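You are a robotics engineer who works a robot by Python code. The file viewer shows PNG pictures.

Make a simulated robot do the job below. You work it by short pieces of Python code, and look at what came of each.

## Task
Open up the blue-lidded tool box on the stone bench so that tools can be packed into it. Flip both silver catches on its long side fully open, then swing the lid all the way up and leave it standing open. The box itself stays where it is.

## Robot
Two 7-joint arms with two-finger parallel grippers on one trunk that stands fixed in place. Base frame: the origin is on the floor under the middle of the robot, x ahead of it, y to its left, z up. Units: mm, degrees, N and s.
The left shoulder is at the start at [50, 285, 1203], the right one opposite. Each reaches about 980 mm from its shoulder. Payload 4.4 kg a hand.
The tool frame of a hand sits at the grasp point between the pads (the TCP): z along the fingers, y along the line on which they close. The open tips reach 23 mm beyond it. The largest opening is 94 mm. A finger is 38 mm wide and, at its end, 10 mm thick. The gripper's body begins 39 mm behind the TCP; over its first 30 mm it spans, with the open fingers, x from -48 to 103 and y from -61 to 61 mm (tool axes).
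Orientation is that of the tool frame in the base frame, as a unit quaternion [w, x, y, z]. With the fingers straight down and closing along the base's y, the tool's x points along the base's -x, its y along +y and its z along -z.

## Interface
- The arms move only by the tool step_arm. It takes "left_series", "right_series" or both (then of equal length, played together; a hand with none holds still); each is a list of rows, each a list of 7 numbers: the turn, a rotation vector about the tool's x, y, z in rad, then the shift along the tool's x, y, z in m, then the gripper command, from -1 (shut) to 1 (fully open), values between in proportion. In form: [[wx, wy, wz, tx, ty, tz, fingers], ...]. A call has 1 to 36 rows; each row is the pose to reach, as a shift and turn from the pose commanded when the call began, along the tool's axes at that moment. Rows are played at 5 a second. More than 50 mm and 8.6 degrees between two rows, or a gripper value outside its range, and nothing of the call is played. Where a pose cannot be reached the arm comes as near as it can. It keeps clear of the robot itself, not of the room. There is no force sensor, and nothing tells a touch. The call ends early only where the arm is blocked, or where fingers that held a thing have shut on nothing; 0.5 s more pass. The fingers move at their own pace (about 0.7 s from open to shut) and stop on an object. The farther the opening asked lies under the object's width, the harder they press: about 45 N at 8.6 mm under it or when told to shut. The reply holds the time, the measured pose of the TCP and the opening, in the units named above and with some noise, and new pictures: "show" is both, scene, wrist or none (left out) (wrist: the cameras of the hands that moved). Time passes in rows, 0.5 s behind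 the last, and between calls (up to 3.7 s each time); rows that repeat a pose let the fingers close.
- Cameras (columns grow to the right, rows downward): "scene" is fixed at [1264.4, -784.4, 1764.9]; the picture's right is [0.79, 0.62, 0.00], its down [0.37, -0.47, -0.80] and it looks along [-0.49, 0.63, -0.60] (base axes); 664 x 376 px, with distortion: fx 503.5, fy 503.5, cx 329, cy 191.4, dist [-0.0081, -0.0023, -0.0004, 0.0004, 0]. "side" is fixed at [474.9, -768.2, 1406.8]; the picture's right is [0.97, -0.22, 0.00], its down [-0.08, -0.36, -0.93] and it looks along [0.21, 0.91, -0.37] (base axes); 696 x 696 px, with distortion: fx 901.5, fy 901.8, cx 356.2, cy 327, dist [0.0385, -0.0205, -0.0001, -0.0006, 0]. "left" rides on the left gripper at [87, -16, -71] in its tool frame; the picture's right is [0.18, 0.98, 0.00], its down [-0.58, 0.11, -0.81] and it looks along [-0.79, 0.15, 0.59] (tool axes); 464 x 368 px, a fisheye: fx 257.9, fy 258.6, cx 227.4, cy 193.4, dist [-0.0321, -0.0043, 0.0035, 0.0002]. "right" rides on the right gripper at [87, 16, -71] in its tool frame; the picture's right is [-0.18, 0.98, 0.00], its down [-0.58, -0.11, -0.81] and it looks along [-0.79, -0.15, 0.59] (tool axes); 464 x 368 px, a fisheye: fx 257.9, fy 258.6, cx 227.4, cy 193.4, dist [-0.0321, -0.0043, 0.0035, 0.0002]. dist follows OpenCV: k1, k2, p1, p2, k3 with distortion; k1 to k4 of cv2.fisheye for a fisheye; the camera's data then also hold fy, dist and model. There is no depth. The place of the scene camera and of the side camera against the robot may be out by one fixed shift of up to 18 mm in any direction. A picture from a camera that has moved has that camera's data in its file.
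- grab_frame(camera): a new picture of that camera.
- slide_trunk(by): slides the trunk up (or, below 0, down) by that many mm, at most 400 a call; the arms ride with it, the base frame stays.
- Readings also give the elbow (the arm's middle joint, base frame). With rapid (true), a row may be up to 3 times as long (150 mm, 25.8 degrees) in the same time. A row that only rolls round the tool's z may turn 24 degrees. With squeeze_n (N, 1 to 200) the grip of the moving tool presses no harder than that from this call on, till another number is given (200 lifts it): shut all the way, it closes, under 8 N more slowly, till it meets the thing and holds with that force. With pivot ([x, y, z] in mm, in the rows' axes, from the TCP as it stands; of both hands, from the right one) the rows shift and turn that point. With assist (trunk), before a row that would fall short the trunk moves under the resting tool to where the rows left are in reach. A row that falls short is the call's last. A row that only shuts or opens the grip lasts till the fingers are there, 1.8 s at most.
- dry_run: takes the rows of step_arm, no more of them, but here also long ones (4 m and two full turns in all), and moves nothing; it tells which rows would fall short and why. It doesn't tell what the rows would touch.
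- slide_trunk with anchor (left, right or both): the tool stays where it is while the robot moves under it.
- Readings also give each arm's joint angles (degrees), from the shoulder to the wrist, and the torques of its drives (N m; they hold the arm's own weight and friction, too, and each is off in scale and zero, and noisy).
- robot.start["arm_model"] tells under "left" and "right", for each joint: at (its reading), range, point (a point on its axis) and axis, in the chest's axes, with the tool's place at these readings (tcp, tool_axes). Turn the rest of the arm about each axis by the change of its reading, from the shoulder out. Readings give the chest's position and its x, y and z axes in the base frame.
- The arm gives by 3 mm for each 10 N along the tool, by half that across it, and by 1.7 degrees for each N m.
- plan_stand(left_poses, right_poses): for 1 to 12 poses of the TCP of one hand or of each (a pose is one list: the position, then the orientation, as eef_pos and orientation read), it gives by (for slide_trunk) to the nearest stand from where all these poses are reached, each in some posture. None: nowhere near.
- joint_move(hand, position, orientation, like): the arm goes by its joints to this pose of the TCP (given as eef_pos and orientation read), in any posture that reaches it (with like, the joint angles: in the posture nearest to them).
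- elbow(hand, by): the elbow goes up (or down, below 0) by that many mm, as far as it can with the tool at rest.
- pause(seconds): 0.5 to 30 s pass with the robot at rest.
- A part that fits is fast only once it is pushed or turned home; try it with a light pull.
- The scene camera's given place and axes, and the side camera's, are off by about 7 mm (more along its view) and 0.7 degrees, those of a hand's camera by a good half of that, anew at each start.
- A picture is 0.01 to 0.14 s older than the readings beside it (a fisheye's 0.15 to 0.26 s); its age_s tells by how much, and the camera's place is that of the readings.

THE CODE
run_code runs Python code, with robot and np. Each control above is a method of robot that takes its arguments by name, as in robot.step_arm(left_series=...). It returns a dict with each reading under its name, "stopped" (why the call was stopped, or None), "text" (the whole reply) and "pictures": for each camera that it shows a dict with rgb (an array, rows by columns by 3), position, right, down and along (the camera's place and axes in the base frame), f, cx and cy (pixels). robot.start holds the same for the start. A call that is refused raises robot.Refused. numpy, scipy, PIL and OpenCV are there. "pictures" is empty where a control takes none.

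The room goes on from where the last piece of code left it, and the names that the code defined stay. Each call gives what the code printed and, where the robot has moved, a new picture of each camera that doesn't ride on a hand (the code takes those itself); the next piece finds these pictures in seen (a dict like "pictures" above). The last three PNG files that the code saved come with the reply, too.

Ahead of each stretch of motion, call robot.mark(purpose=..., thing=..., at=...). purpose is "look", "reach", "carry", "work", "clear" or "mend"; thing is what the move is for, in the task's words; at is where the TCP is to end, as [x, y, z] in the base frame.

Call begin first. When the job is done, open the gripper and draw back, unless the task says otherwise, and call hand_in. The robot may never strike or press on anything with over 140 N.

Request:
begin()

```text
The code runs in /workdir/runs/start0.
t: 0.0
left_eef_pos: [602.2, 203.3, 1245.3]
left_orientation: [0.0, -0.001, 1.0, 0.0]
left_opening: 94.0
left_joint angles: [98.1, 35.6, -73.0, 92.8, -81.8, 111.2, -120.2]
left_joint torques: [24.78, 0.31, 8.95, -0.43, 0.16, -0.12, -0.09]
left_elbow: [399.7, 515.5, 1259.7]
right_eef_pos: [499.6, -285.3, 1290.8]
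right_orientation: [0.001, 0.0, 1.0, 0.0]
right_opening: 93.9
right_joint angles: [103.8, 50.7, -70.6, 108.0, -70.8, 115.2, -116.8]
right_joint torques: [19.93, -1.94, 4.76, -3.8, -0.23, -0.13, 0.26]
right_elbow: [320.8, -599.0, 1277.6]
trunk travel left (down, up): [-282.0, 281.0]
chest position: [-0.9, 0.3, 1202.7]
chest axes: [[1.0, 0.0004, 0.0], [-0.0004, 1.0, 0.0], [0.0, 0.0, 1.0]]
at 0 s; pictures: scene, side
```

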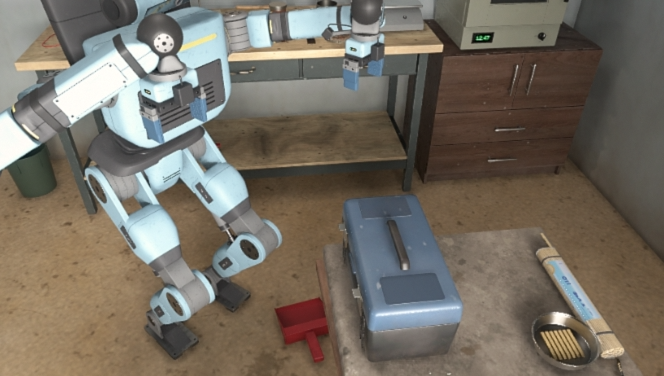

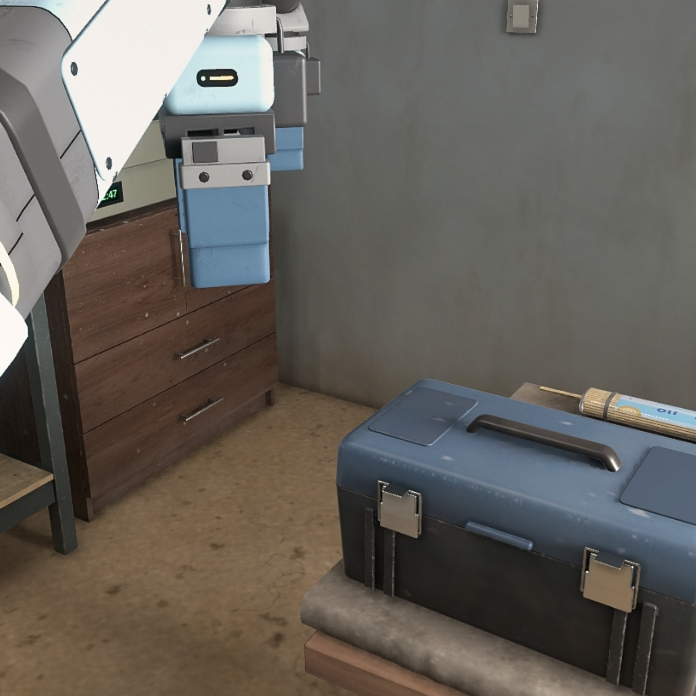

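```python
import cv2, json
from PIL import Image
print(robot.start.keys())
print(robot.start['arm_model'])
P={}
for c in ['scene','side','left','right']:
    r=robot.grab_frame(camera=c)
    P[c]=r['pictures'][c]
    print(c,{k:v for k,v in P[c].items() if k!='rgb'})
def save(p,name,box=None,s=2):
    im=Image.fromarray(np.asarray(p['rgb']).astype(np.uint8))
    if box: im=im.crop(box)
    im=im.resize((int(im.width*s),int(im.height*s)),Image.BICUBIC); im.save(name)
save(P['scene'],'a.png',(300,170,520,376),5)
save(P['side'],'b.png',(320,360,696,696),3)
im=np.hstack([P['left']['rgb'],P['right']['rgb']]); Image.fromarray(im).resize((1856,736),Image.BICUBIC).save('c.png')
```

```text
dict_keys(['stopped', 'text', 't', 'left_eef_pos', 'left_orientation', 'left_opening', 'left_joint angles', 'left_joint torques', 'left_elbow', 'right_eef_pos', 'right_orientation', 'right_opening', 'right_joint angles', 'right_joint torques', 'right_elbow', 'trunk travel left (down, up)', 'chest position', 'chest axes', 'pictures', 'arm_model'])
{'left': {'at': [98.12, 35.56, -72.99, 92.82, -81.82, 111.21, -120.16], 'range': [[-66.0, 170.0], [-23.0, 147.0], [-147.0, 147.0], [2.0, 144.0], [-164.0, 164.0], [-115.0, 115.0], [-172.0, 172.0]], 'point': [[50.0, 209.4, 0.0], [50.0, 285.0, 0.0], [151.5, 358.3, 14.5], [398.4, 513.7, 55.7], [475.0, 421.4, 104.7], [602.6, 202.3, 203.1], [602.6, 202.3, 148.1]], 'axis': [[0.0, -1.0, 0.0], [-0.1413, 0.0, 0.99], [-0.8054, -0.5815, -0.115], [0.3036, -0.238, -0.9226], [-0.4689, 0.8056, -0.3621], [0.8642, 0.5032, 0.0004], [-0.0005, 0.0001, 1.0]], 'slides': [False, False, False, False, False, False, False], 'tcp': [602.7, 202.3, 41.1], 'tool_axes': [[-1.0, -0.0009, -0.0005], [-0.0009, 1.0, -0.0001], [0.0005, -0.0001, -1.0]]}, 'right': {'at': [103.85, 50.66, -70.64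, 107.97, -70.79, 115.16, -116.81], 'range': [[-66.0, 170.0], [-23.0, 147.0], [-147.0, 147.0], [2.0, 144.0], [-164.0, 164.0], [-115.0, 115.0], [-172.0, 172.0]], 'point': [[50.0, -209.4, 0.0], [50.0, -285.0, 0.0], [127.6, -382.4, 19.1], [321.1, -597.9, 73.7], [389.0, -505.5, 134.1], [500.1, -285.9, 249.8], [500.1, -285.8, 194.8]], 'axis': [[0.0, -1.0, 0.0], [0.2393, 0.0, -0.9709], [0.6155, -0.7734, 0.1517], [-0.4747, -0.2101, 0.8547], [0.4085, 0.8076, 0.4254], [-0.8924, 0.4513, 0.0003], [-0.0001, 0.0004, -1.0]], 'slides': [False, False, False, False, False, False, False], 'tcp': [500.1, -285.8, 87.8], 'tool_axes': [[-1.0, 0.0003, 0.0001], [0.0003, 1.0, 0.0004], [-0.0001, 0.0004, -1.0]]}}
scene {'position': array([1264.4, -784.4, 1764.9]), 'right': array([0.7874, 0.6165, 0.    ]), 'down': array([ 0.3695, -0.4719, -0.8005]), 'along': array([-0.4935,  0.6303, -0.5994]), 'f': 503.5, 'cx': 329.0, 'cy': 191.4, 'fy': 503.5, 'dist': array([-0.0081, -0.0023, -0.0004,  0.0004,  0.    ]), 'model': 'radial', 'age_s': 0.056}
side {'position': array([ 474.9, -768.2, 1406.8]), 'right': array([ 0.975 , -0.2222,  0.    ]), 'down': array([-0.0816, -0.3581, -0.9301]), 'along': array([ 0.2067,  0.9068, -0.3673]), 'f': 901.5, 'cx': 356.2, 'cy': 327.0, 'fy': 901.8, 'dist': array([ 0.0385, -0.0205, -0.0001, -0.0006,  0.    ]), 'model': 'radial', 'age_s': 0.057}
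left {'position': array([ 515.5,  186.4, 1314.7]), 'right': array([-1.846e-01,  9.829e-01,  9.000e-04]), 'down': array([0.5823, 0.1086, 0.8058]), 'along': array([ 0.7918,  0.1492, -0.5922]), 'f': 257.9, 'cx': 227.4, 'cy': 193.4, 'fy': 258.6, 'dist': array([-0.0321, -0.0043,  0.0035,  0.0002]), 'model': 'fisheye', 'age_s': 0.182}
right {'position': array([ 413.3, -270. , 1362.8]), 'right': array([1.833e-01, 9.830e-01, 1.000e-04]), 'down': array([ 0.5803, -0.1083,  0.8072]), 'along': array([ 0.7935, -0.1479, -0.5903]), 'f': 257.9, 'cx': 227.4, 'cy': 193.4, 'fy': 258.6, 'dist': array([-0.0321, -0.0043,  0.0035,  0.0002]), 'model': 'fisheye', 'age_s': 0.236}
at 0 s; pictures: a.png, b.png, c.png
```

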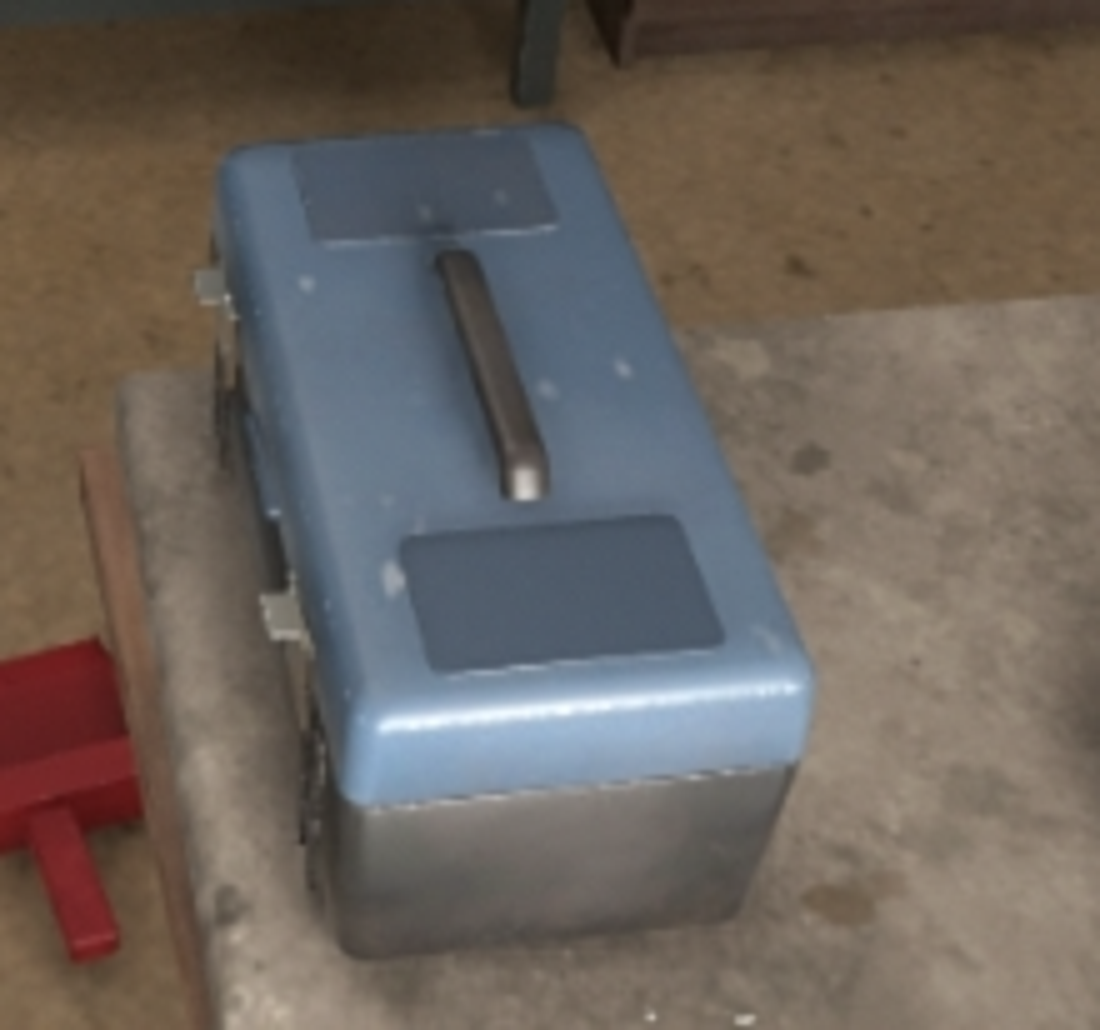

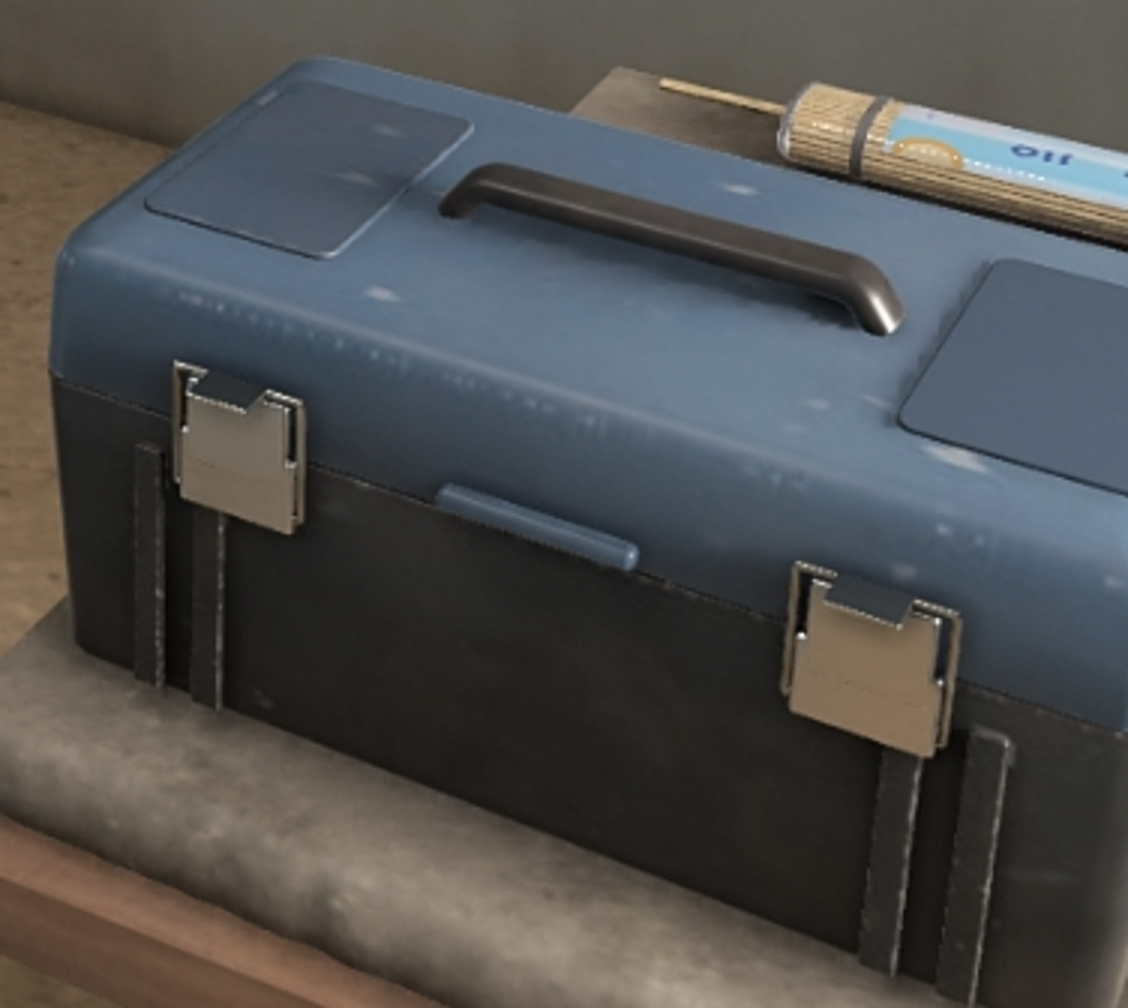

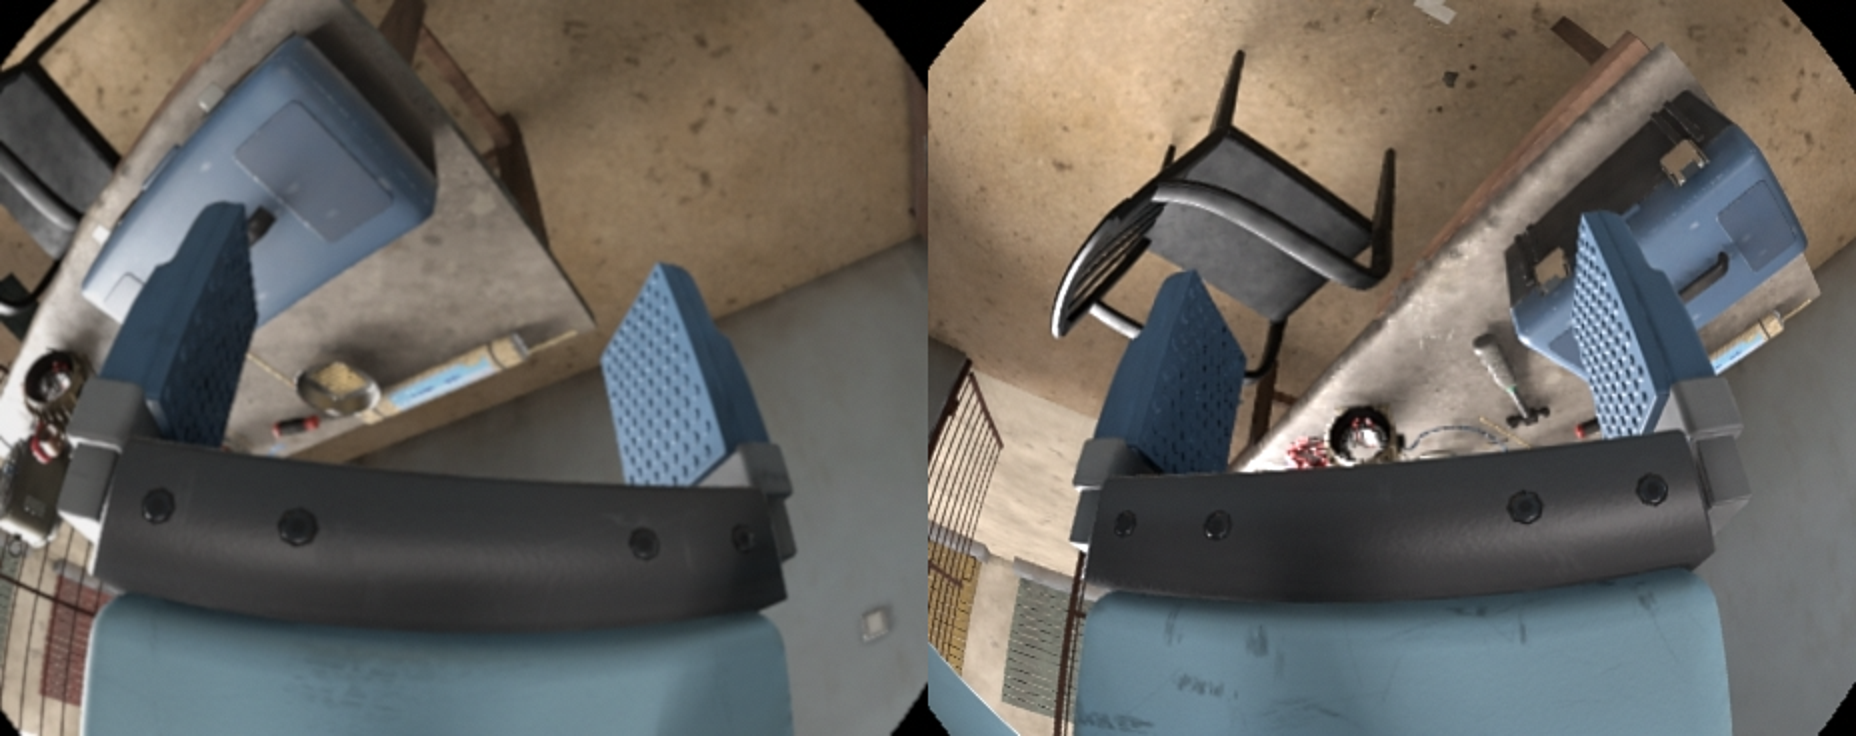

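```python
def grab(c,n=6):
    ims=[]
    for i in range(n):
        p=robot.grab_frame(camera=c)['pictures'][c]; ims.append(np.asarray(p['rgb']).astype(float))
    p=dict(p); p['rgb']=np.mean(ims,0).round().astype(np.uint8); return p
for c in P: P[c]=grab(c)
def KD(p):
    return np.array([[p['f'],0,p['cx']],[0,p['fy'],p['cy']],[0,0,1.]]),np.array(p['dist'],float)
def ray(p,uv):
    K,D=KD(p); a=np.array([[uv]],float)
    n=(cv2.fisheye.undistortPoints(a,K,D) if p['model']=='fisheye' else cv2.undistortPoints(a,K,D))[0,0]
    d=n[0]*np.array(p['right'])+n[1]*np.array(p['down'])+np.array(p['along'])
    return np.array(p['position'],float),d/np.linalg.norm(d)
def proj(p,X):
    K,D=KD(p); X=np.atleast_2d(np.array(X,float))-p['position']
    C=np.stack([X@p['right'],X@p['down'],X@p['along']],1)
    if p['model']=='fisheye':
        r=np.hypot(C[:,0],C[:,1])+1e-9; th=np.arctan2(r,C[:,2]); td=th*(1+D[0]*th**2+D[1]*th**4+D[2]*th**6+D[3]*th**8)
        return np.stack([K[0,0]*td*C[:,0]/r+K[0,2],K[1,1]*td*C[:,1]/r+K[1,2]],1)
    return cv2.projectPoints(C,np.zeros(3),np.zeros(3),K,D)[0][:,0]
def tri(*obs):
    A=np.zeros((3,3));b=np.zeros(3);R=[]
    for p,uv in obs:
        o,d=ray(p,uv);M=np.eye(3)-np.outer(d,d);A+=M;b+=M@o;R.append((o,M))
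    X=np.linalg.solve(A,b)
    return X.round(1),[round(float(np.linalg.norm(M@(X-o))),1) for o,M in R]
def hit(p,uv,n,x0):
    o,d=ray(p,uv);n=np.array(n,float);return o+d*((np.array(x0)-o)@n)/(d@n)
def crop(p,box,s):
    im=Image.fromarray(np.asarray(p['rgb']).astype(np.uint8)).crop(box)
    return np.asarray(im.resize((int(im.width*s),int(im.height*s)),Image.BICUBIC))
Image.fromarray(np.hstack([crop(P['side'],(360,470,440,550),10),crop(P['side'],(570,540,650,620),10)])).save('a.png')
Image.fromarray(np.hstack([crop(P['scene'],(325,210,385,310),10),crop(P['right'],(280,40,380,165),8)])).save('b.png')
Image.fromarray(crop(P['left'],(20,0,240,180),5)).save('c.png')
```

```text
at 0 s; pictures: a.png, b.png, c.png
```

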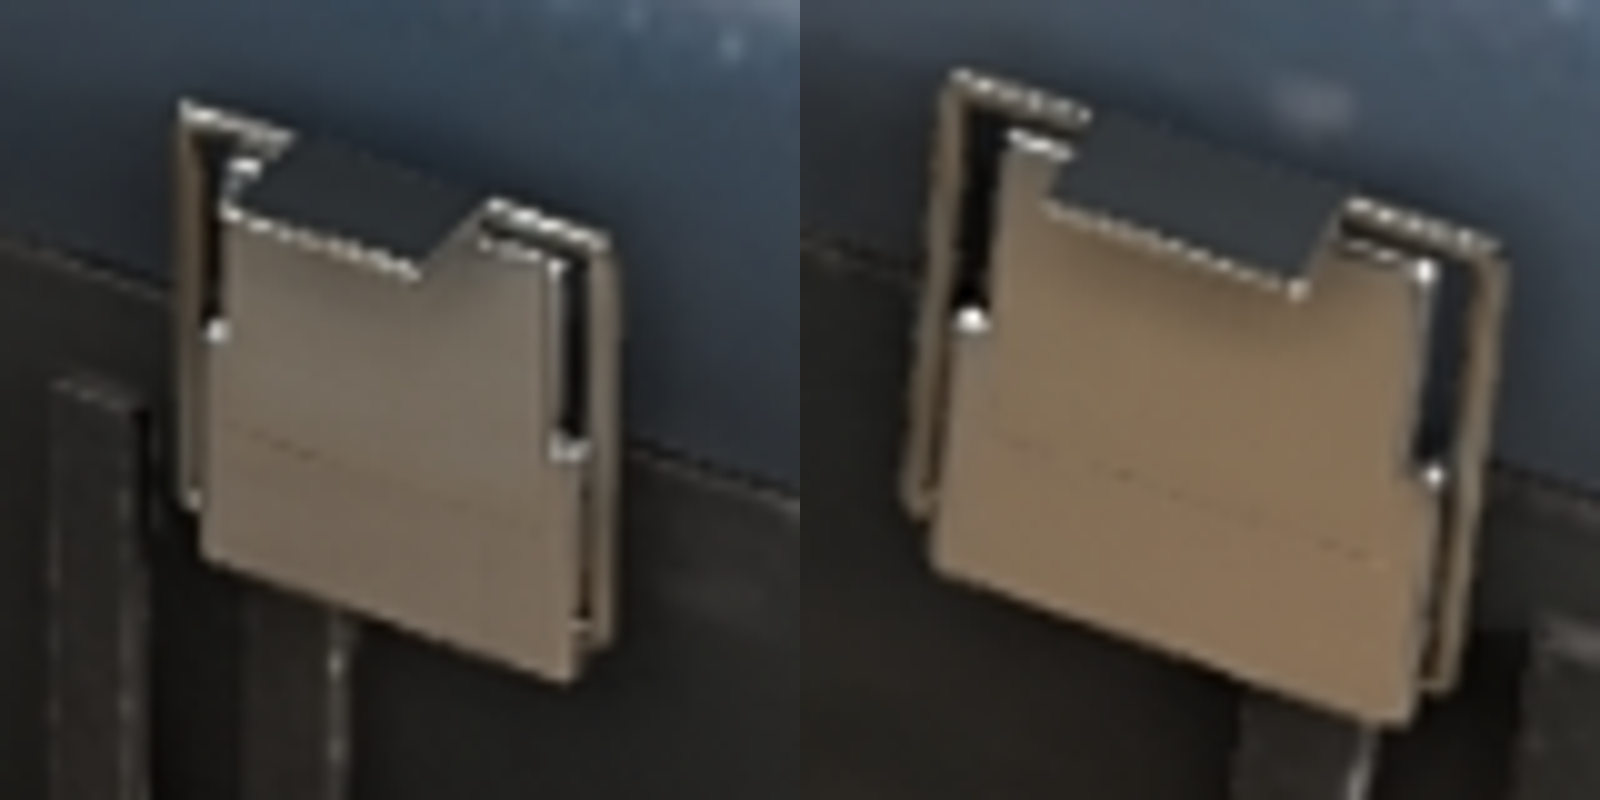

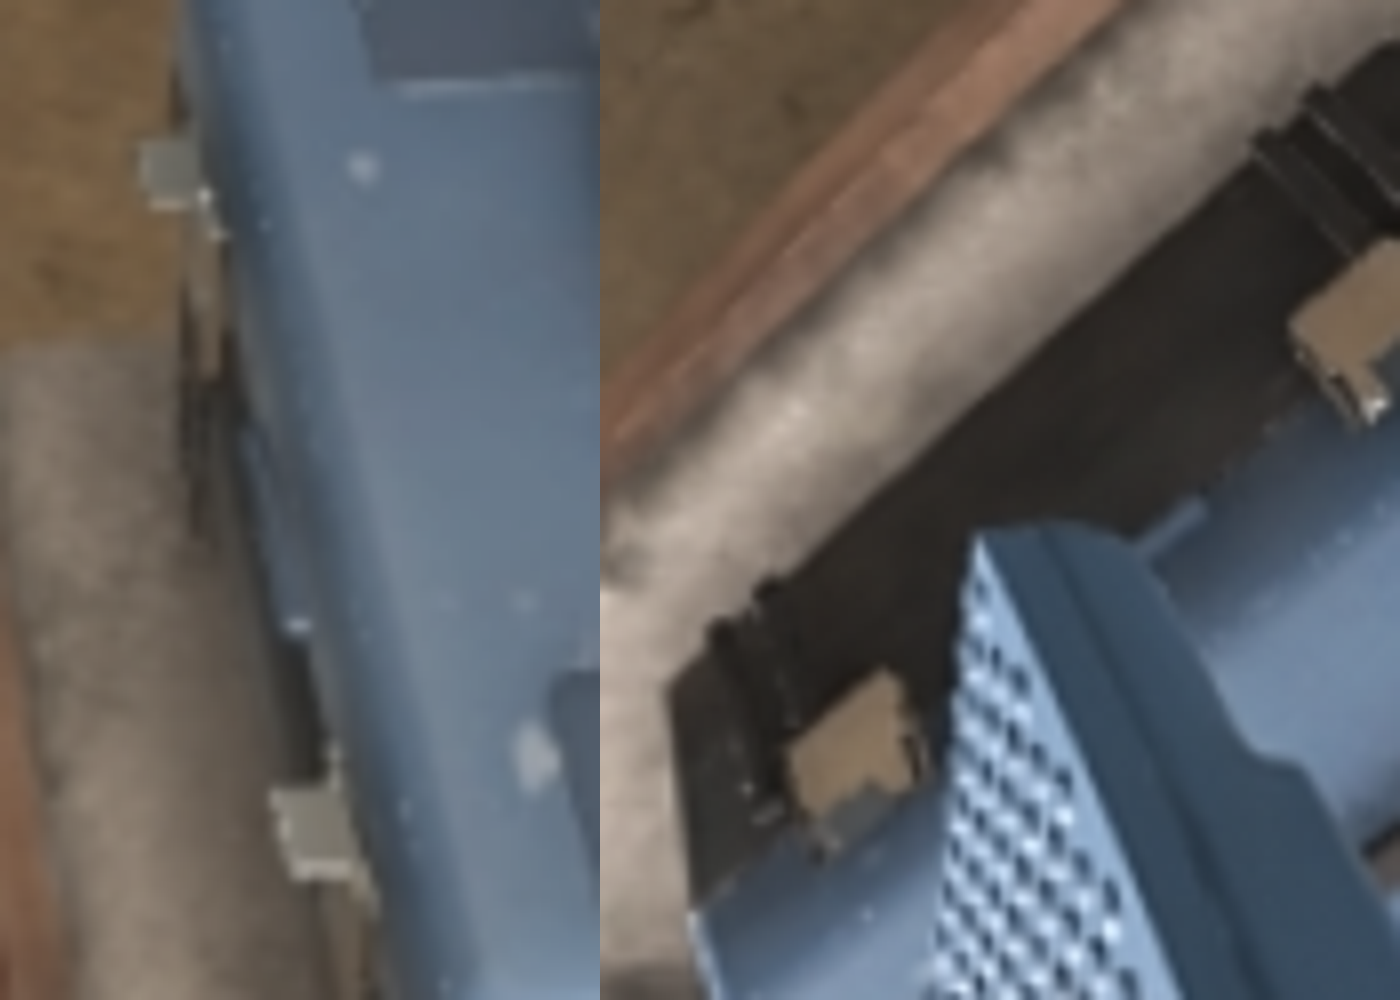

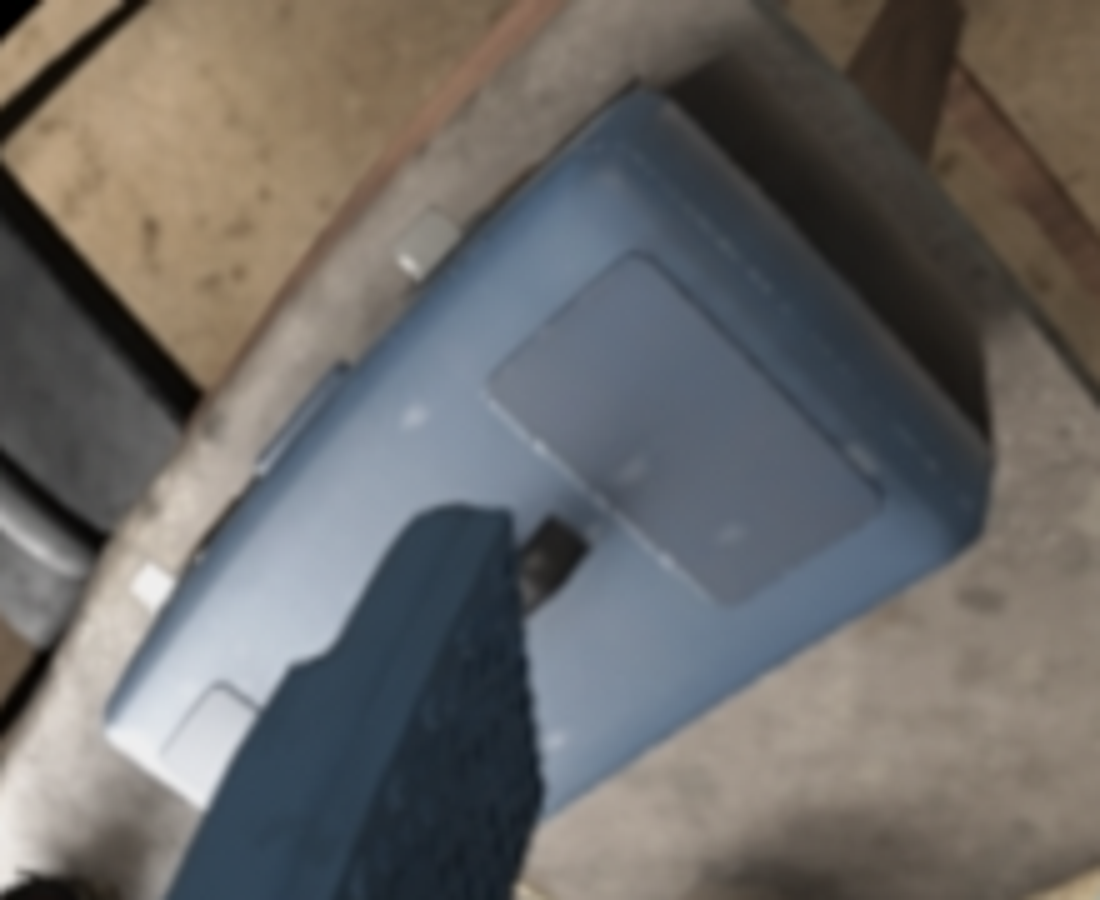

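```python
def z(box0,s,x,y): return (box0[0]+x/s-.5, box0[1]+y/s-.5)
sc=lambda x,y:z((300,170),5,x,y); sd=lambda x,y:z((320,360),3,x,y); lf=lambda x,y:z((20,0),5,x,y)
sA=lambda x,y:z((360,470),10,x,y); sB=lambda x,y:z((570,540),10,x-800,y); sc2=lambda x,y:z((325,210),10,x,y); rt=lambda x,y:z((280,40),8,x-600,y)
F={
'tabA_l':dict(side=sA(225,210),scene=sc2(138,145),left=lf(432,207)),
'tabA_r':dict(side=sA(417,277),scene=sc2(148,208),left=lf(395,255)),
'tabB_l':dict(side=sB(1043,207),scene=sc2(272,792),left=lf(150,563)),
'tabB_r':dict(side=sB(1302,293),scene=sc2(295,878),left=lf(131,590)),
'spot1':dict(side=sd(381,294),scene=sc(306,284),left=lf(414,415)),
'spot2':dict(side=sd(738,189),scene=sc(623,368),left=lf(553,741)),
'spot3':dict(side=sd(385,131),scene=sc(502,198),left=lf(733,532)),
'spot4':dict(side=sd(355,178),scene=sc(425,213),left=lf(634,466)),
'spot5':dict(side=sd(957,457),scene=sc(393,577)),
'lip_l':dict(side=sd(440,492),scene=sc2(248,430),left=lf(340,365),right=rt(1195,500)),
'lip_r':dict(side=sd(632,555),scene=sc2(295,625),left=lf(258,468)),
'A_br':dict(side=sA(572,685),right=rt(1290,322)),
'B_bl':dict(side=sB(935,570),right=rt(890,668)),
'B_br':dict(side=sB(1408,728),right=rt(783,752)),
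'p1_fr':dict(side=sd(330,260),scene=sc(315,245),left=lf(483,387)),
'p1_br':dict(side=sd(477,122),scene=sc(560,228),left=lf(727,610)),
'p1_fl':dict(side=sd(140,207),scene=sc(291,148),left=lf(637,247)),
'p2_fl':dict(side=sd(893,425),scene=sc(399,537),left=lf(220,680)),
'p2_bl':dict(side=sd(995,256),scene=sc(679,513)),
}
for k,o in F.items():
    print(k,*tri(*[(P[c],uv) for c,uv in o.items()]), tri(*[(P[c],uv) for c,uv in o.items() if c in('side','scene')]) if 'scene' in o else '')
Image.fromarray(crop(P['right'],(280,20,464,200),6)).save('a.png')
Image.fromarray(crop(P['side'],(150,90,330,300),5)).save('b.png')
Image.fromarray(np.hstack([crop(P['scene'],(120,60,230,160),7),crop(P['scene'],(320,10,410,110),7)])).save('c.png')
```

```text
tabA_l [673.6   9.1 912.7] [6.3, 5.0, 3.4] (array([676. ,   5.2, 916.6]), [5.0, 5.0])
tabA_r [690.5  -7.1 912.2] [5.4, 4.6, 2.0] (array([691.9, -11.6, 916.1]), [4.4, 4.4])
tabB_l [ 831.5 -149.6  914.3] [4.4, 4.1, 1.9] (array([ 832.2, -151.7,  917. ]), [3.9, 3.9])
tabB_r [ 848.5 -166.1  913.5] [3.7, 3.7, 2.5] (array([ 849.7, -167.1,  915.5]), [3.3, 3.3])
spot1 [742.6   9.4 941.8] [5.6, 4.7, 3.3] (array([744.5,   6.2, 945.2]), [4.5, 4.5])
spot2 [896.7  52.3 942.4] [3.9, 4.2, 2.2] (array([897.5,  51.2, 944.2]), [3.8, 3.8])
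spot3 [783.6 127.4 942.4] [4.9, 4.5, 2.8] (array([785.1, 124.5, 945.3]), [4.3, 4.3])
spot4 [759.4  91.5 943. ] [5.5, 4.8, 3.4] (array([761.3,  88.1, 946.4]), [4.5, 4.5])
spot5 [ 885.4 -128.8  945.3] [3.8, 3.8] (array([ 885.4, -128.8,  945.3]), [3.8, 3.8])
lip_l [747.1 -41.9 895.6] [6.6, 3.3, 3.6, 3.0] (array([749.4, -46.7, 899.3]), [4.2, 4.2])
lip_r [795.6 -90.8 896. ] [5.3, 4.6, 3.1] (array([797.2, -93.5, 899.5]), [4.4, 4.4])
A_br [719.4  13.8 841.1] [0.3, 0.3] 
B_bl [ 849.3 -114.5  841.4] [0.2, 0.2] 
B_br [ 877.7 -152.1  847.2] [0.6, 0.6] 
p1_fr [730.8  36.1 942.3] [7.2, 5.6, 3.9] (array([733.2,  29.9, 947.8]), [5.4, 5.4])
p1_br [820.  125.7 942.3] [5.1, 4.2, 3.2] (array([821.4, 121.2, 946.4]), [3.9, 3.9])
p1_fl [675.6  91.2 943.1] [7.6, 6.6, 3.4] (array([678. ,  86.8, 946.9]), [6.6, 6.6])
p2_fl [ 873.9 -106.4  943.2] [4.5, 4.5, 2.3] (array([ 874.8, -108.1,  945.7]), [4.2, 4.2])
p2_bl [963.7 -15.5 943.5] [3.0, 3.0] (array([963.7, -15.5, 943.5]), [3.0, 3.0])
at 0 s; pictures: a.png, b.png, c.png
```

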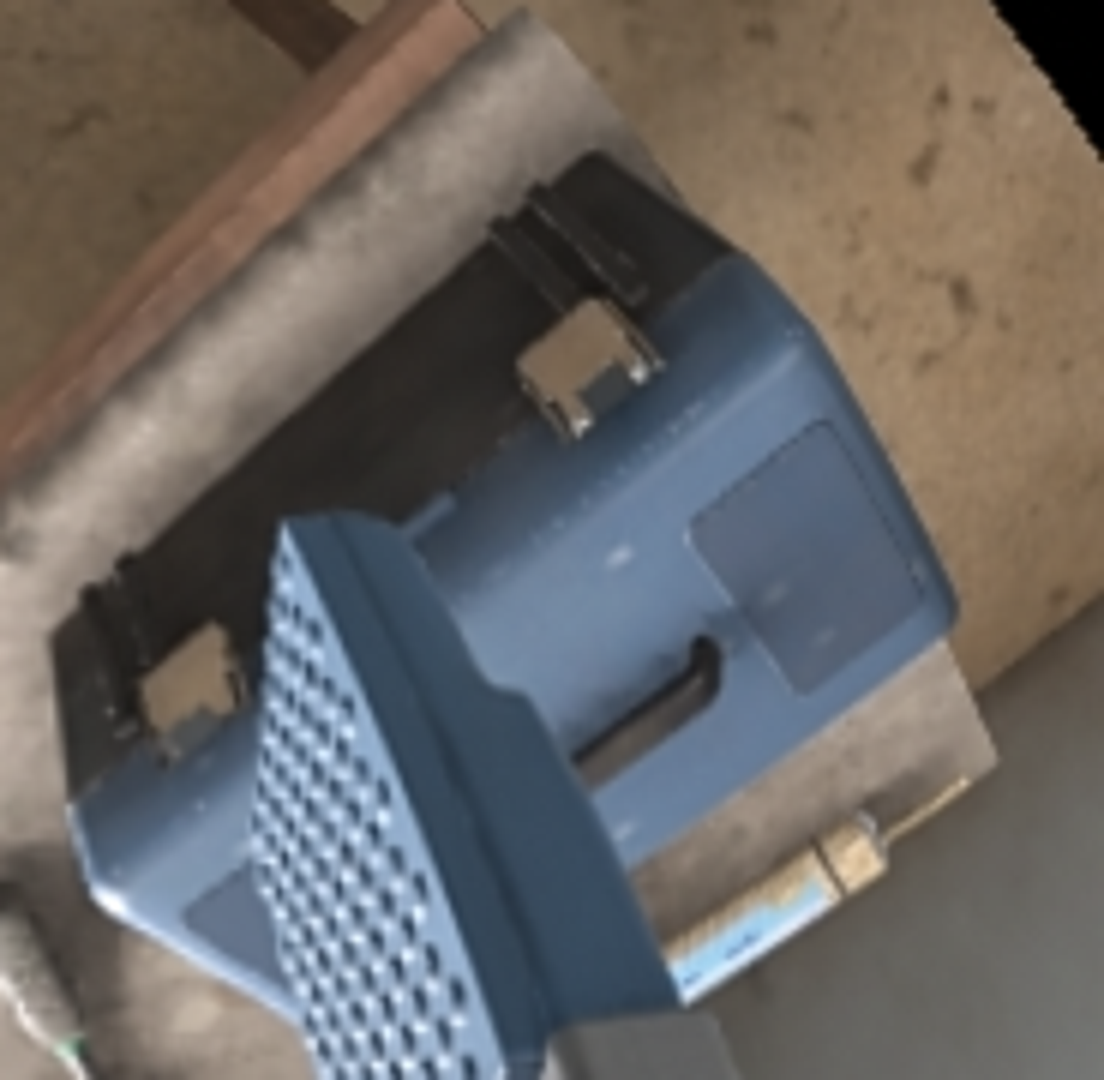

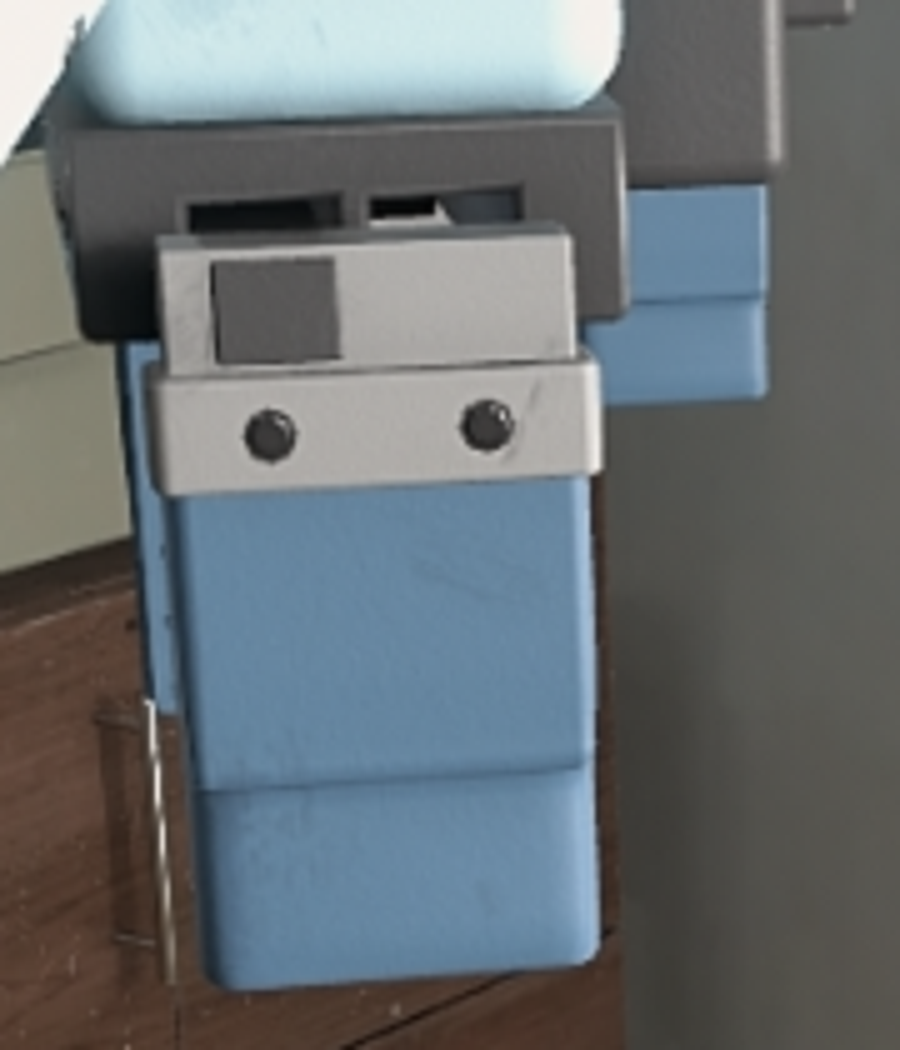

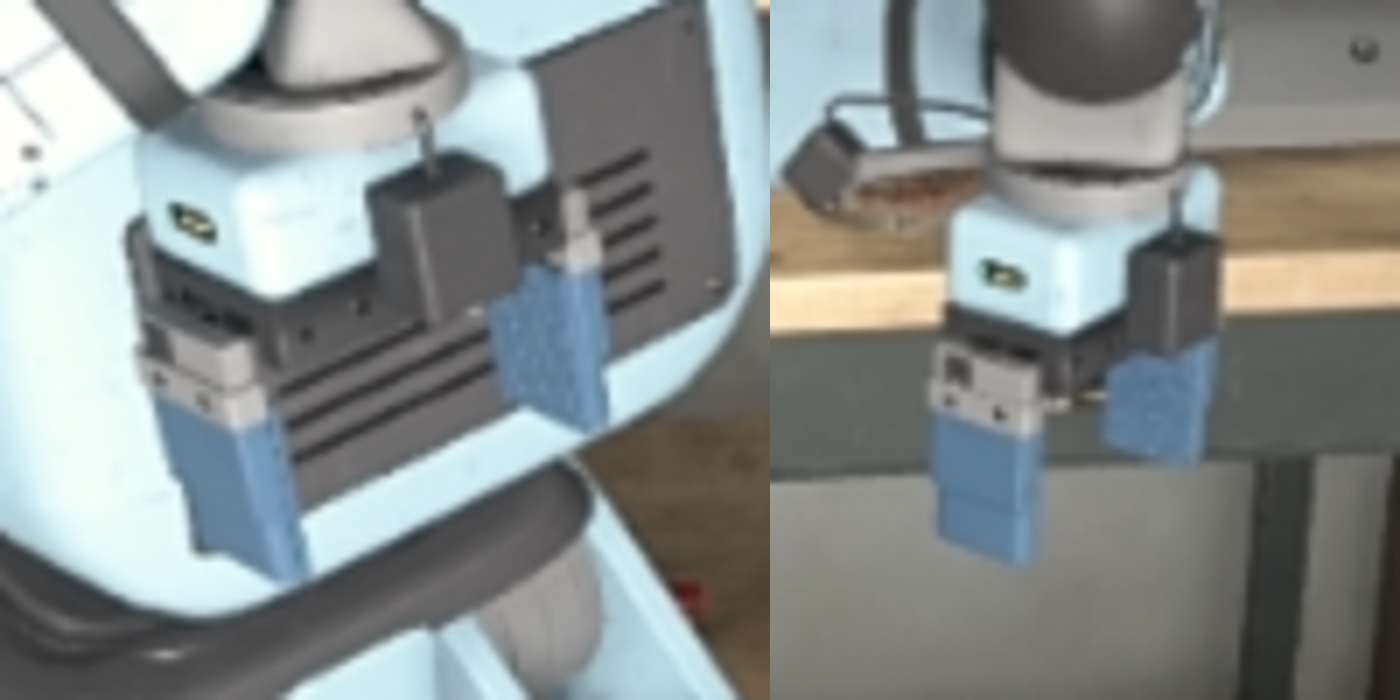

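```python
from scipy.spatial.transform import Rotation as Ro
from scipy.optimize import least_squares
def q2R(q): return Ro.from_quat([q[1],q[2],q[3],q[0]]).as_matrix()
def R2q(R):
    q=Ro.from_matrix(R).as_quat(); return [float(q[3]),float(q[0]),float(q[1]),float(q[2])]
S=robot.start
T0={h:(q2R(S[h+'_orientation']),np.array(S[h+'_eef_pos'])) for h in('left','right')}
W=lambda h,p:T0[h][0]@np.array(p,float)+T0[h][1]
r6=lambda x,y:z((280,20),6,x,y)
F['spot1']['right']=r6(620,555);F['spot2']['right']=r6(626,829);F['spot3']['right']=r6(825,636);F['spot4']['right']=r6(775,592)
F['p1_fr']['right']=r6(683,528);F['p1_br']['right']=r6(800,700);F['p1_fl']['right']=r6(828,413)
F['A_bl']=dict(side=sA(202,555),right=r6(598,295))
F['tabA_r']['right']=r6(579,389);F['tabA_l']['right']=r6(618,361)
F['spot6']=dict(side=sd(943,530),right=r6(201,805),scene=sc2(404,806))
s5=lambda x,y:z((150,90),5,x,y); c7=lambda x,y:z((120,60),7,x,y); d7=lambda x,y:z((320,10),7,x-770,y)
G=[('side',W('right',[19,-57,23]),s5(212,992)),('side',W('right',[-19,-57,23]),s5(600,966)),('side',W('left',[-19,-57,23]),s5(767,397)),('side',W('right',[19,47,23]),s5(148,716)),
('scene',W('right',[19,-57,23]),c7(192,548)),('scene',W('right',[-19,-57,23]),c7(285,585)),('scene',W('right',[19,47,23]),c7(503,398)),('scene',W('right',[-19,47,23]),c7(590,434)),
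('scene',W('left',[19,-57,23]),d7(938,545)),('scene',W('left',[-19,-57,23]),d7(1020,568)),('scene',W('left',[19,47,23]),d7(1105,447)),('scene',W('left',[-19,47,23]),d7(1187,468)),
('left',W('left',[19,47,23]),(329.5,131)),('left',W('left',[-19,47,23]),(300.5,177)),('left',W('left',[19,-47,23]),lf(510,508)),('left',W('left',[-19,-47,23]),lf(546,795)),
('right',W('right',[19,47,23]),r6(283,518)),('right',W('right',[-19,47,23]),r6(248,850)),('right',W('right',[19,-47,23]),(134,135)),('right',W('right',[-19,-47,23]),(158.5,178.5))]
for c,X,uv in G: print(c,(proj(P[c],X)[0]-uv).round(1))
cams=['scene','side','left','right']
def adj(p,v):
    q=dict(p);R=Ro.from_rotvec(np.radians(v[:3])).as_matrix()
    for k in('right','down','along'): q[k]=R@p[k]
    q['position']=p['position']+v[3:6]; return q
keys=list(F)
def res(x):
    C={c:adj(P[c],x[6*i:6*i+6]) for i,c in enumerate(cams)};r=[]
    for i,c in enumerate(cams):
        s=(0.5,9) if i<2 else (0.3,2.5)
        r+=list(x[6*i:6*i+3]/s[0])+list(x[6*i+3:6*i+6]/s[1])
    for j,k in enumerate(keys):
        for c,uv in F[k].items(): r+=list((proj(C[c],x[24+3*j:27+3*j])[0]-uv)/0.5)
    for c,X,uv in G: r+=list((proj(C[c],X)[0]-uv)/{'scene':.8,'side':1.5}.get(c,2.5))
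    top=[x[26+3*j] for j,k in enumerate(keys) if k in('spot1','spot2','spot5','p1_fr','p1_br','p1_fl','p2_fl','p2_bl')]
    r+=list((np.array(top)-np.mean(top))/1.)
    return np.array(r)
x0=np.concatenate([np.zeros(24)]+[tri(*[(P[c],uv) for c,uv in F[k].items()])[0] for k in keys])
sol=least_squares(res,x0,loss='soft_l1');x=sol.x
print(x[:24].reshape(4,6).round(2),np.sqrt(np.mean(sol.fun**2)))
ADJ={c:x[6*i:6*i+6] for i,c in enumerate(cams)}
C={c:adj(P[c],ADJ[c]) for c in cams}
PT={k:x[24+3*j:27+3*j] for j,k in enumerate(keys)}
for k in PT: print(k,PT[k].round(1))
```

```text
side [-19.1  -9.7]
side [-18.4 -10. ]
side [-5.6 -5.4]
side [-13.1  -9. ]
scene [2.3 1.3]
scene [1.3 2.4]
scene [0.6 2. ]
scene [0.4 2.5]
scene [0.6 0.6]
scene [1.4 1.4]
scene [0.5 0.9]
scene [1.  1.7]
left [-0.5  5.3]
left [0.1 6.2]
left [10.8  5.9]
left [8.8 5.3]
right [-2.9 -3.7]
right [-2.1 -2.2]
right [-4.8 -3.8]
right [-1.7  0.1]
[[  0.08  -0.31  -0.08  -2.37  -0.77  -1.37]
 [  0.     0.07  -0.29 -10.37   2.38   5.17]
 [  0.34   0.02  -0.07   4.25   2.87  -0.95]
 [ -0.2   -0.03  -0.02  -1.58  -0.96  -0.41]] 0.5984891240056927
tabA_l [673.7  15.1 910.7]
tabA_r [ 6.898e+02 -5.000e-01  9.097e+02]
tabB_l [ 831.6 -143.4  910.8]
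tabB_r [ 848.7 -159.6  910.2]
spot1 [742.6  15.3 940.2]
spot2 [896.9  58.6 940.7]
spot3 [783.7 132.7 941.7]
spot4 [759.6  96.9 942. ]
spot5 [ 885.  -121.3  940.4]
lip_l [747.6 -37.4 893. ]
lip_r [796.1 -84.7 893. ]
A_br [708.5   2.4 855.4]
B_bl [ 837.5 -121.   852.5]
B_br [ 866.2 -157.6  857.7]
p1_fr [731.3  42.1 940.3]
p1_br [820.6 131.4 941.4]
p1_fl [676.2  96.6 940.5]
p2_fl [ 874.5 -100.4  940.5]
p2_bl [963.8  -8.  940.1]
A_bl [677.2  36.6 853.9]
spot6 [ 867.5 -145.7  932.7]
at 0 s; pictures: none, as the robot has not moved
```

```python
O=(PT['tabA_l']+PT['tabA_r']+PT['tabB_l']+PT['tabB_r'])/4;O[2]=0
a=np.radians(-45.0);U=np.array([np.cos(a),np.sin(a),0]);B=np.array([-U[1],U[0],0]);Z=np.array([0,0,1.])
RB=np.stack([U,B,Z],1)
tb=lambda X:(RB.T@(np.array(X)-O)).round(1); fb=lambda *p:O+RB@np.array(p,float).ravel()
for k in PT: print(k,tb(PT[k]))
hz=lambda c,uv,zz:tb(hit(C[c],uv,Z,[0,0,zz])); hb=lambda c,uv,b:tb(hit(C[c],uv,B,fb(0,b,0))); hu=lambda c,uv,u:tb(hit(C[c],uv,U,fb(u,0,0)))
print('tab inner',hz('side',sA(297,130),910.4),hz('side',sA(488,200),910.4),hz('side',sB(1093,108),910.4),hz('side',sB(1345,198),910.4))
for nm,l,r in [('plate top',sB(1010,133),sB(1432,268)),('shoulder',sB(960,318),sB(1445,475)),('bottom',sB(932,570),sB(1410,728)),('bail top',sB(948,75),sB(1503,250)),('bail bot',sB(905,512),sB(1452,695)),('line',sB(990,430),sB(1385,560)),
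  ('Aplate top',sA(232,160),sA(555,262)),('Ashoulder',sA(208,328),sA(580,452)),('Abottom',sA(202,555),sA(570,687)),('Abail top',sA(180,103),sA(610,240))]:
    for b in (12,16,20): print(nm,b,hb('side',l,b),hb('side',r,b),(hb('side',l,b)[0]+hb('side',r,b)[0])/2)
for b in (20,24,28):
    print('seam',b,hb('side',sd(380,483),b),hb('side',sd(700,592),b),hb('right',r6(490,452),b),'bottom',hb('side',sd(500,818),b),hb('right',r6(350,368),b))
def draw(p,box,s,lines,col=(255,0,0)):
    im=crop(p,box,s).copy()
    for L in lines:
        L=np.array(L,float);pts=np.concatenate([np.linspace(L[i],L[i+1],12) for i in range(len(L)-1)])
        uv=(proj(p,[fb(q) for q in pts])+.5-box[:2])*s
        cv2.polylines(im,[uv.round().astype(np.int32)],False,col,1,cv2.LINE_AA)
    return im
def rect(hu_,b0,b1,zz): return [(-hu_,b0,zz),(hu_,b0,zz),(hu_,b1,zz),(-hu_,b1,zz),(-hu_,b0,zz)]
LL=[rect(203,24,222,zz) for zz in(780,887,940)]
Image.fromarray(draw(C['scene'],(300,170,520,376),5,LL)).save('a.png')
Image.fromarray(draw(C['side'],(320,360,696,696),3,LL)).save('b.png')
Image.fromarray(draw(C['left'],(20,0,240,180),5,LL)).save('c.png')
```

```text
tabA_l [-1.233e+02 -1.000e-01  9.107e+02]
tabA_r [-1.010e+02  3.000e-01  9.097e+02]
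tabB_l [ 1.004e+02 -5.000e-01  9.108e+02]
tabB_r [1.239e+02 2.000e-01 9.102e+02]
spot1 [-74.8  48.9 940.2]
spot2 [  3.7 188.5 940.7]
spot3 [-128.7  160.9  941.7]
spot4 [-120.4  118.5  942. ]
spot5 [122.6  52.9 940.4]
lip_l [-34.   15.1 893. ]
lip_r [ 33.7  15.9 893. ]
A_br [-89.7  15.6 855.4]
B_bl [ 88.8  19.5 852.5]
B_br [134.9  14.  857.7]
p1_fr [-101.7   59.8  940.3]
p1_br [-101.7  186.1  941.4]
p1_fl [-179.2   59.4  940.5]
p2_fl [100.3  60.2 940.5]
p2_bl [ 98.2 188.7 940.1]
A_bl [-136.1   17.6  853.9]
spot6 [127.4  23.3 932.7]
tab inner [-124.9   17.4  910.4] [-101.2   15.9  910.4] [ 99.4  17.1 910.4] [123.1  15.9 910.4]
plate top 12 [ 93.4  12.  908.5] [132.3  12.  908.8] 112.85000000000001
plate top 16 [ 92.3  16.  905.6] [131.4  16.  906. ] 111.85
plate top 20 [ 91.3  20.  902.8] [130.6  20.  903.1] 110.94999999999999
shoulder 12 [ 90.6  12.  886.8] [135.7  12.  887.6] 113.14999999999999
shoulder 16 [ 89.6  16.  883.9] [134.9  16.  884.6] 112.25
shoulder 20 [ 88.5  20.  880.9] [134.1  20.  881.7] 111.3
bottom 12 [ 90.5  12.  858.1] [135.5  12.  859.3] 113.0
bottom 16 [ 89.4  16.  855. ] [134.7  16.  856.2] 112.05
bottom 20 [ 88.4  20.  851.9] [133.9  20.  853.1] 111.15
bail top 12 [ 87.1  12.  912.5] [138.2  12.  913. ] 112.64999999999999
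bail top 16 [ 86.1  16.  909.7] [137.4  16.  910.2] 111.75
bail top 20 [ 85.   20.  906.9] [136.6  20.  907.4] 110.8
bail bot 12 [ 87.4  12.  863.5] [138.8  12.  864.5] 113.10000000000001
bail bot 16 [ 86.3  16.  860.4] [138.   16.  861.4] 112.15
bail bot 20 [ 85.2  20.  857.3] [137.2  20.  858.3] 111.19999999999999
line 12 [ 94.5  12.  875.8] [131.4  12.  876.4] 112.95
line 16 [ 93.5  16.  872.7] [130.6  16.  873.4] 112.05
line 20 [ 92.4  20.  869.7] [129.8  20.  870.4] 111.10000000000001
Aplate top 12 [-129.7   12.   908. ] [-91.1  12.  908.4] -110.39999999999999
Aplate top 16 [-132.    16.   905.2] [-93.2  16.  905.5] -112.6
Aplate top 20 [-134.3   20.   902.4] [-95.3  20.  902.7] -114.80000000000001
Ashoulder 12 [-132.4   12.   886.6] [-87.7  12.  886.7] -110.05000000000001
Ashoulder 16 [-134.7   16.   883.6] [-89.7  16.  883.8] -112.19999999999999
Ashoulder 20 [-137.    20.   880.7] [-91.8  20.  880.8] -114.4
Abottom 12 [-132.9   12.   858.1] [-88.1  12.  857.8] -110.5
Abottom 16 [-135.2   16.   855. ] [-90.2  16.  854.7] -112.69999999999999
Abottom 20 [-137.5   20.   851.9] [-92.2  20.  851.6] -114.85
Abail top 12 [-136.1   12.   912.9] [-84.9  12.  913.1] -110.5
Abail top 16 [-138.4   16.   910.1] [-86.9  16.  910.2] -112.65
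Abail top 20 [-140.8   20.   907.3] [-89.   20.  907.4] -114.9
seam 20 [-58.5  20.  885.4] [ 55.9  20.  884.7] [-56.3  20.  881.7] bottom [ -7.5  20.  766.7] [-24.7  20.  776.9]
seam 24 [-60.4  24.  882.5] [ 54.7  24.  881.8] [-55.8  24.  877. ] bottom [ -9.1  24.  763.1] [-23.9  24.  771.1]
seam 28 [-62.3  28.  879.5] [ 53.4  28.  878.9] [-55.3  28.  872.3] bottom [-10.7  28.  759.5] [-23.1  28.  765.4]
at 0 s; pictures: a.png, b.png, c.png
```

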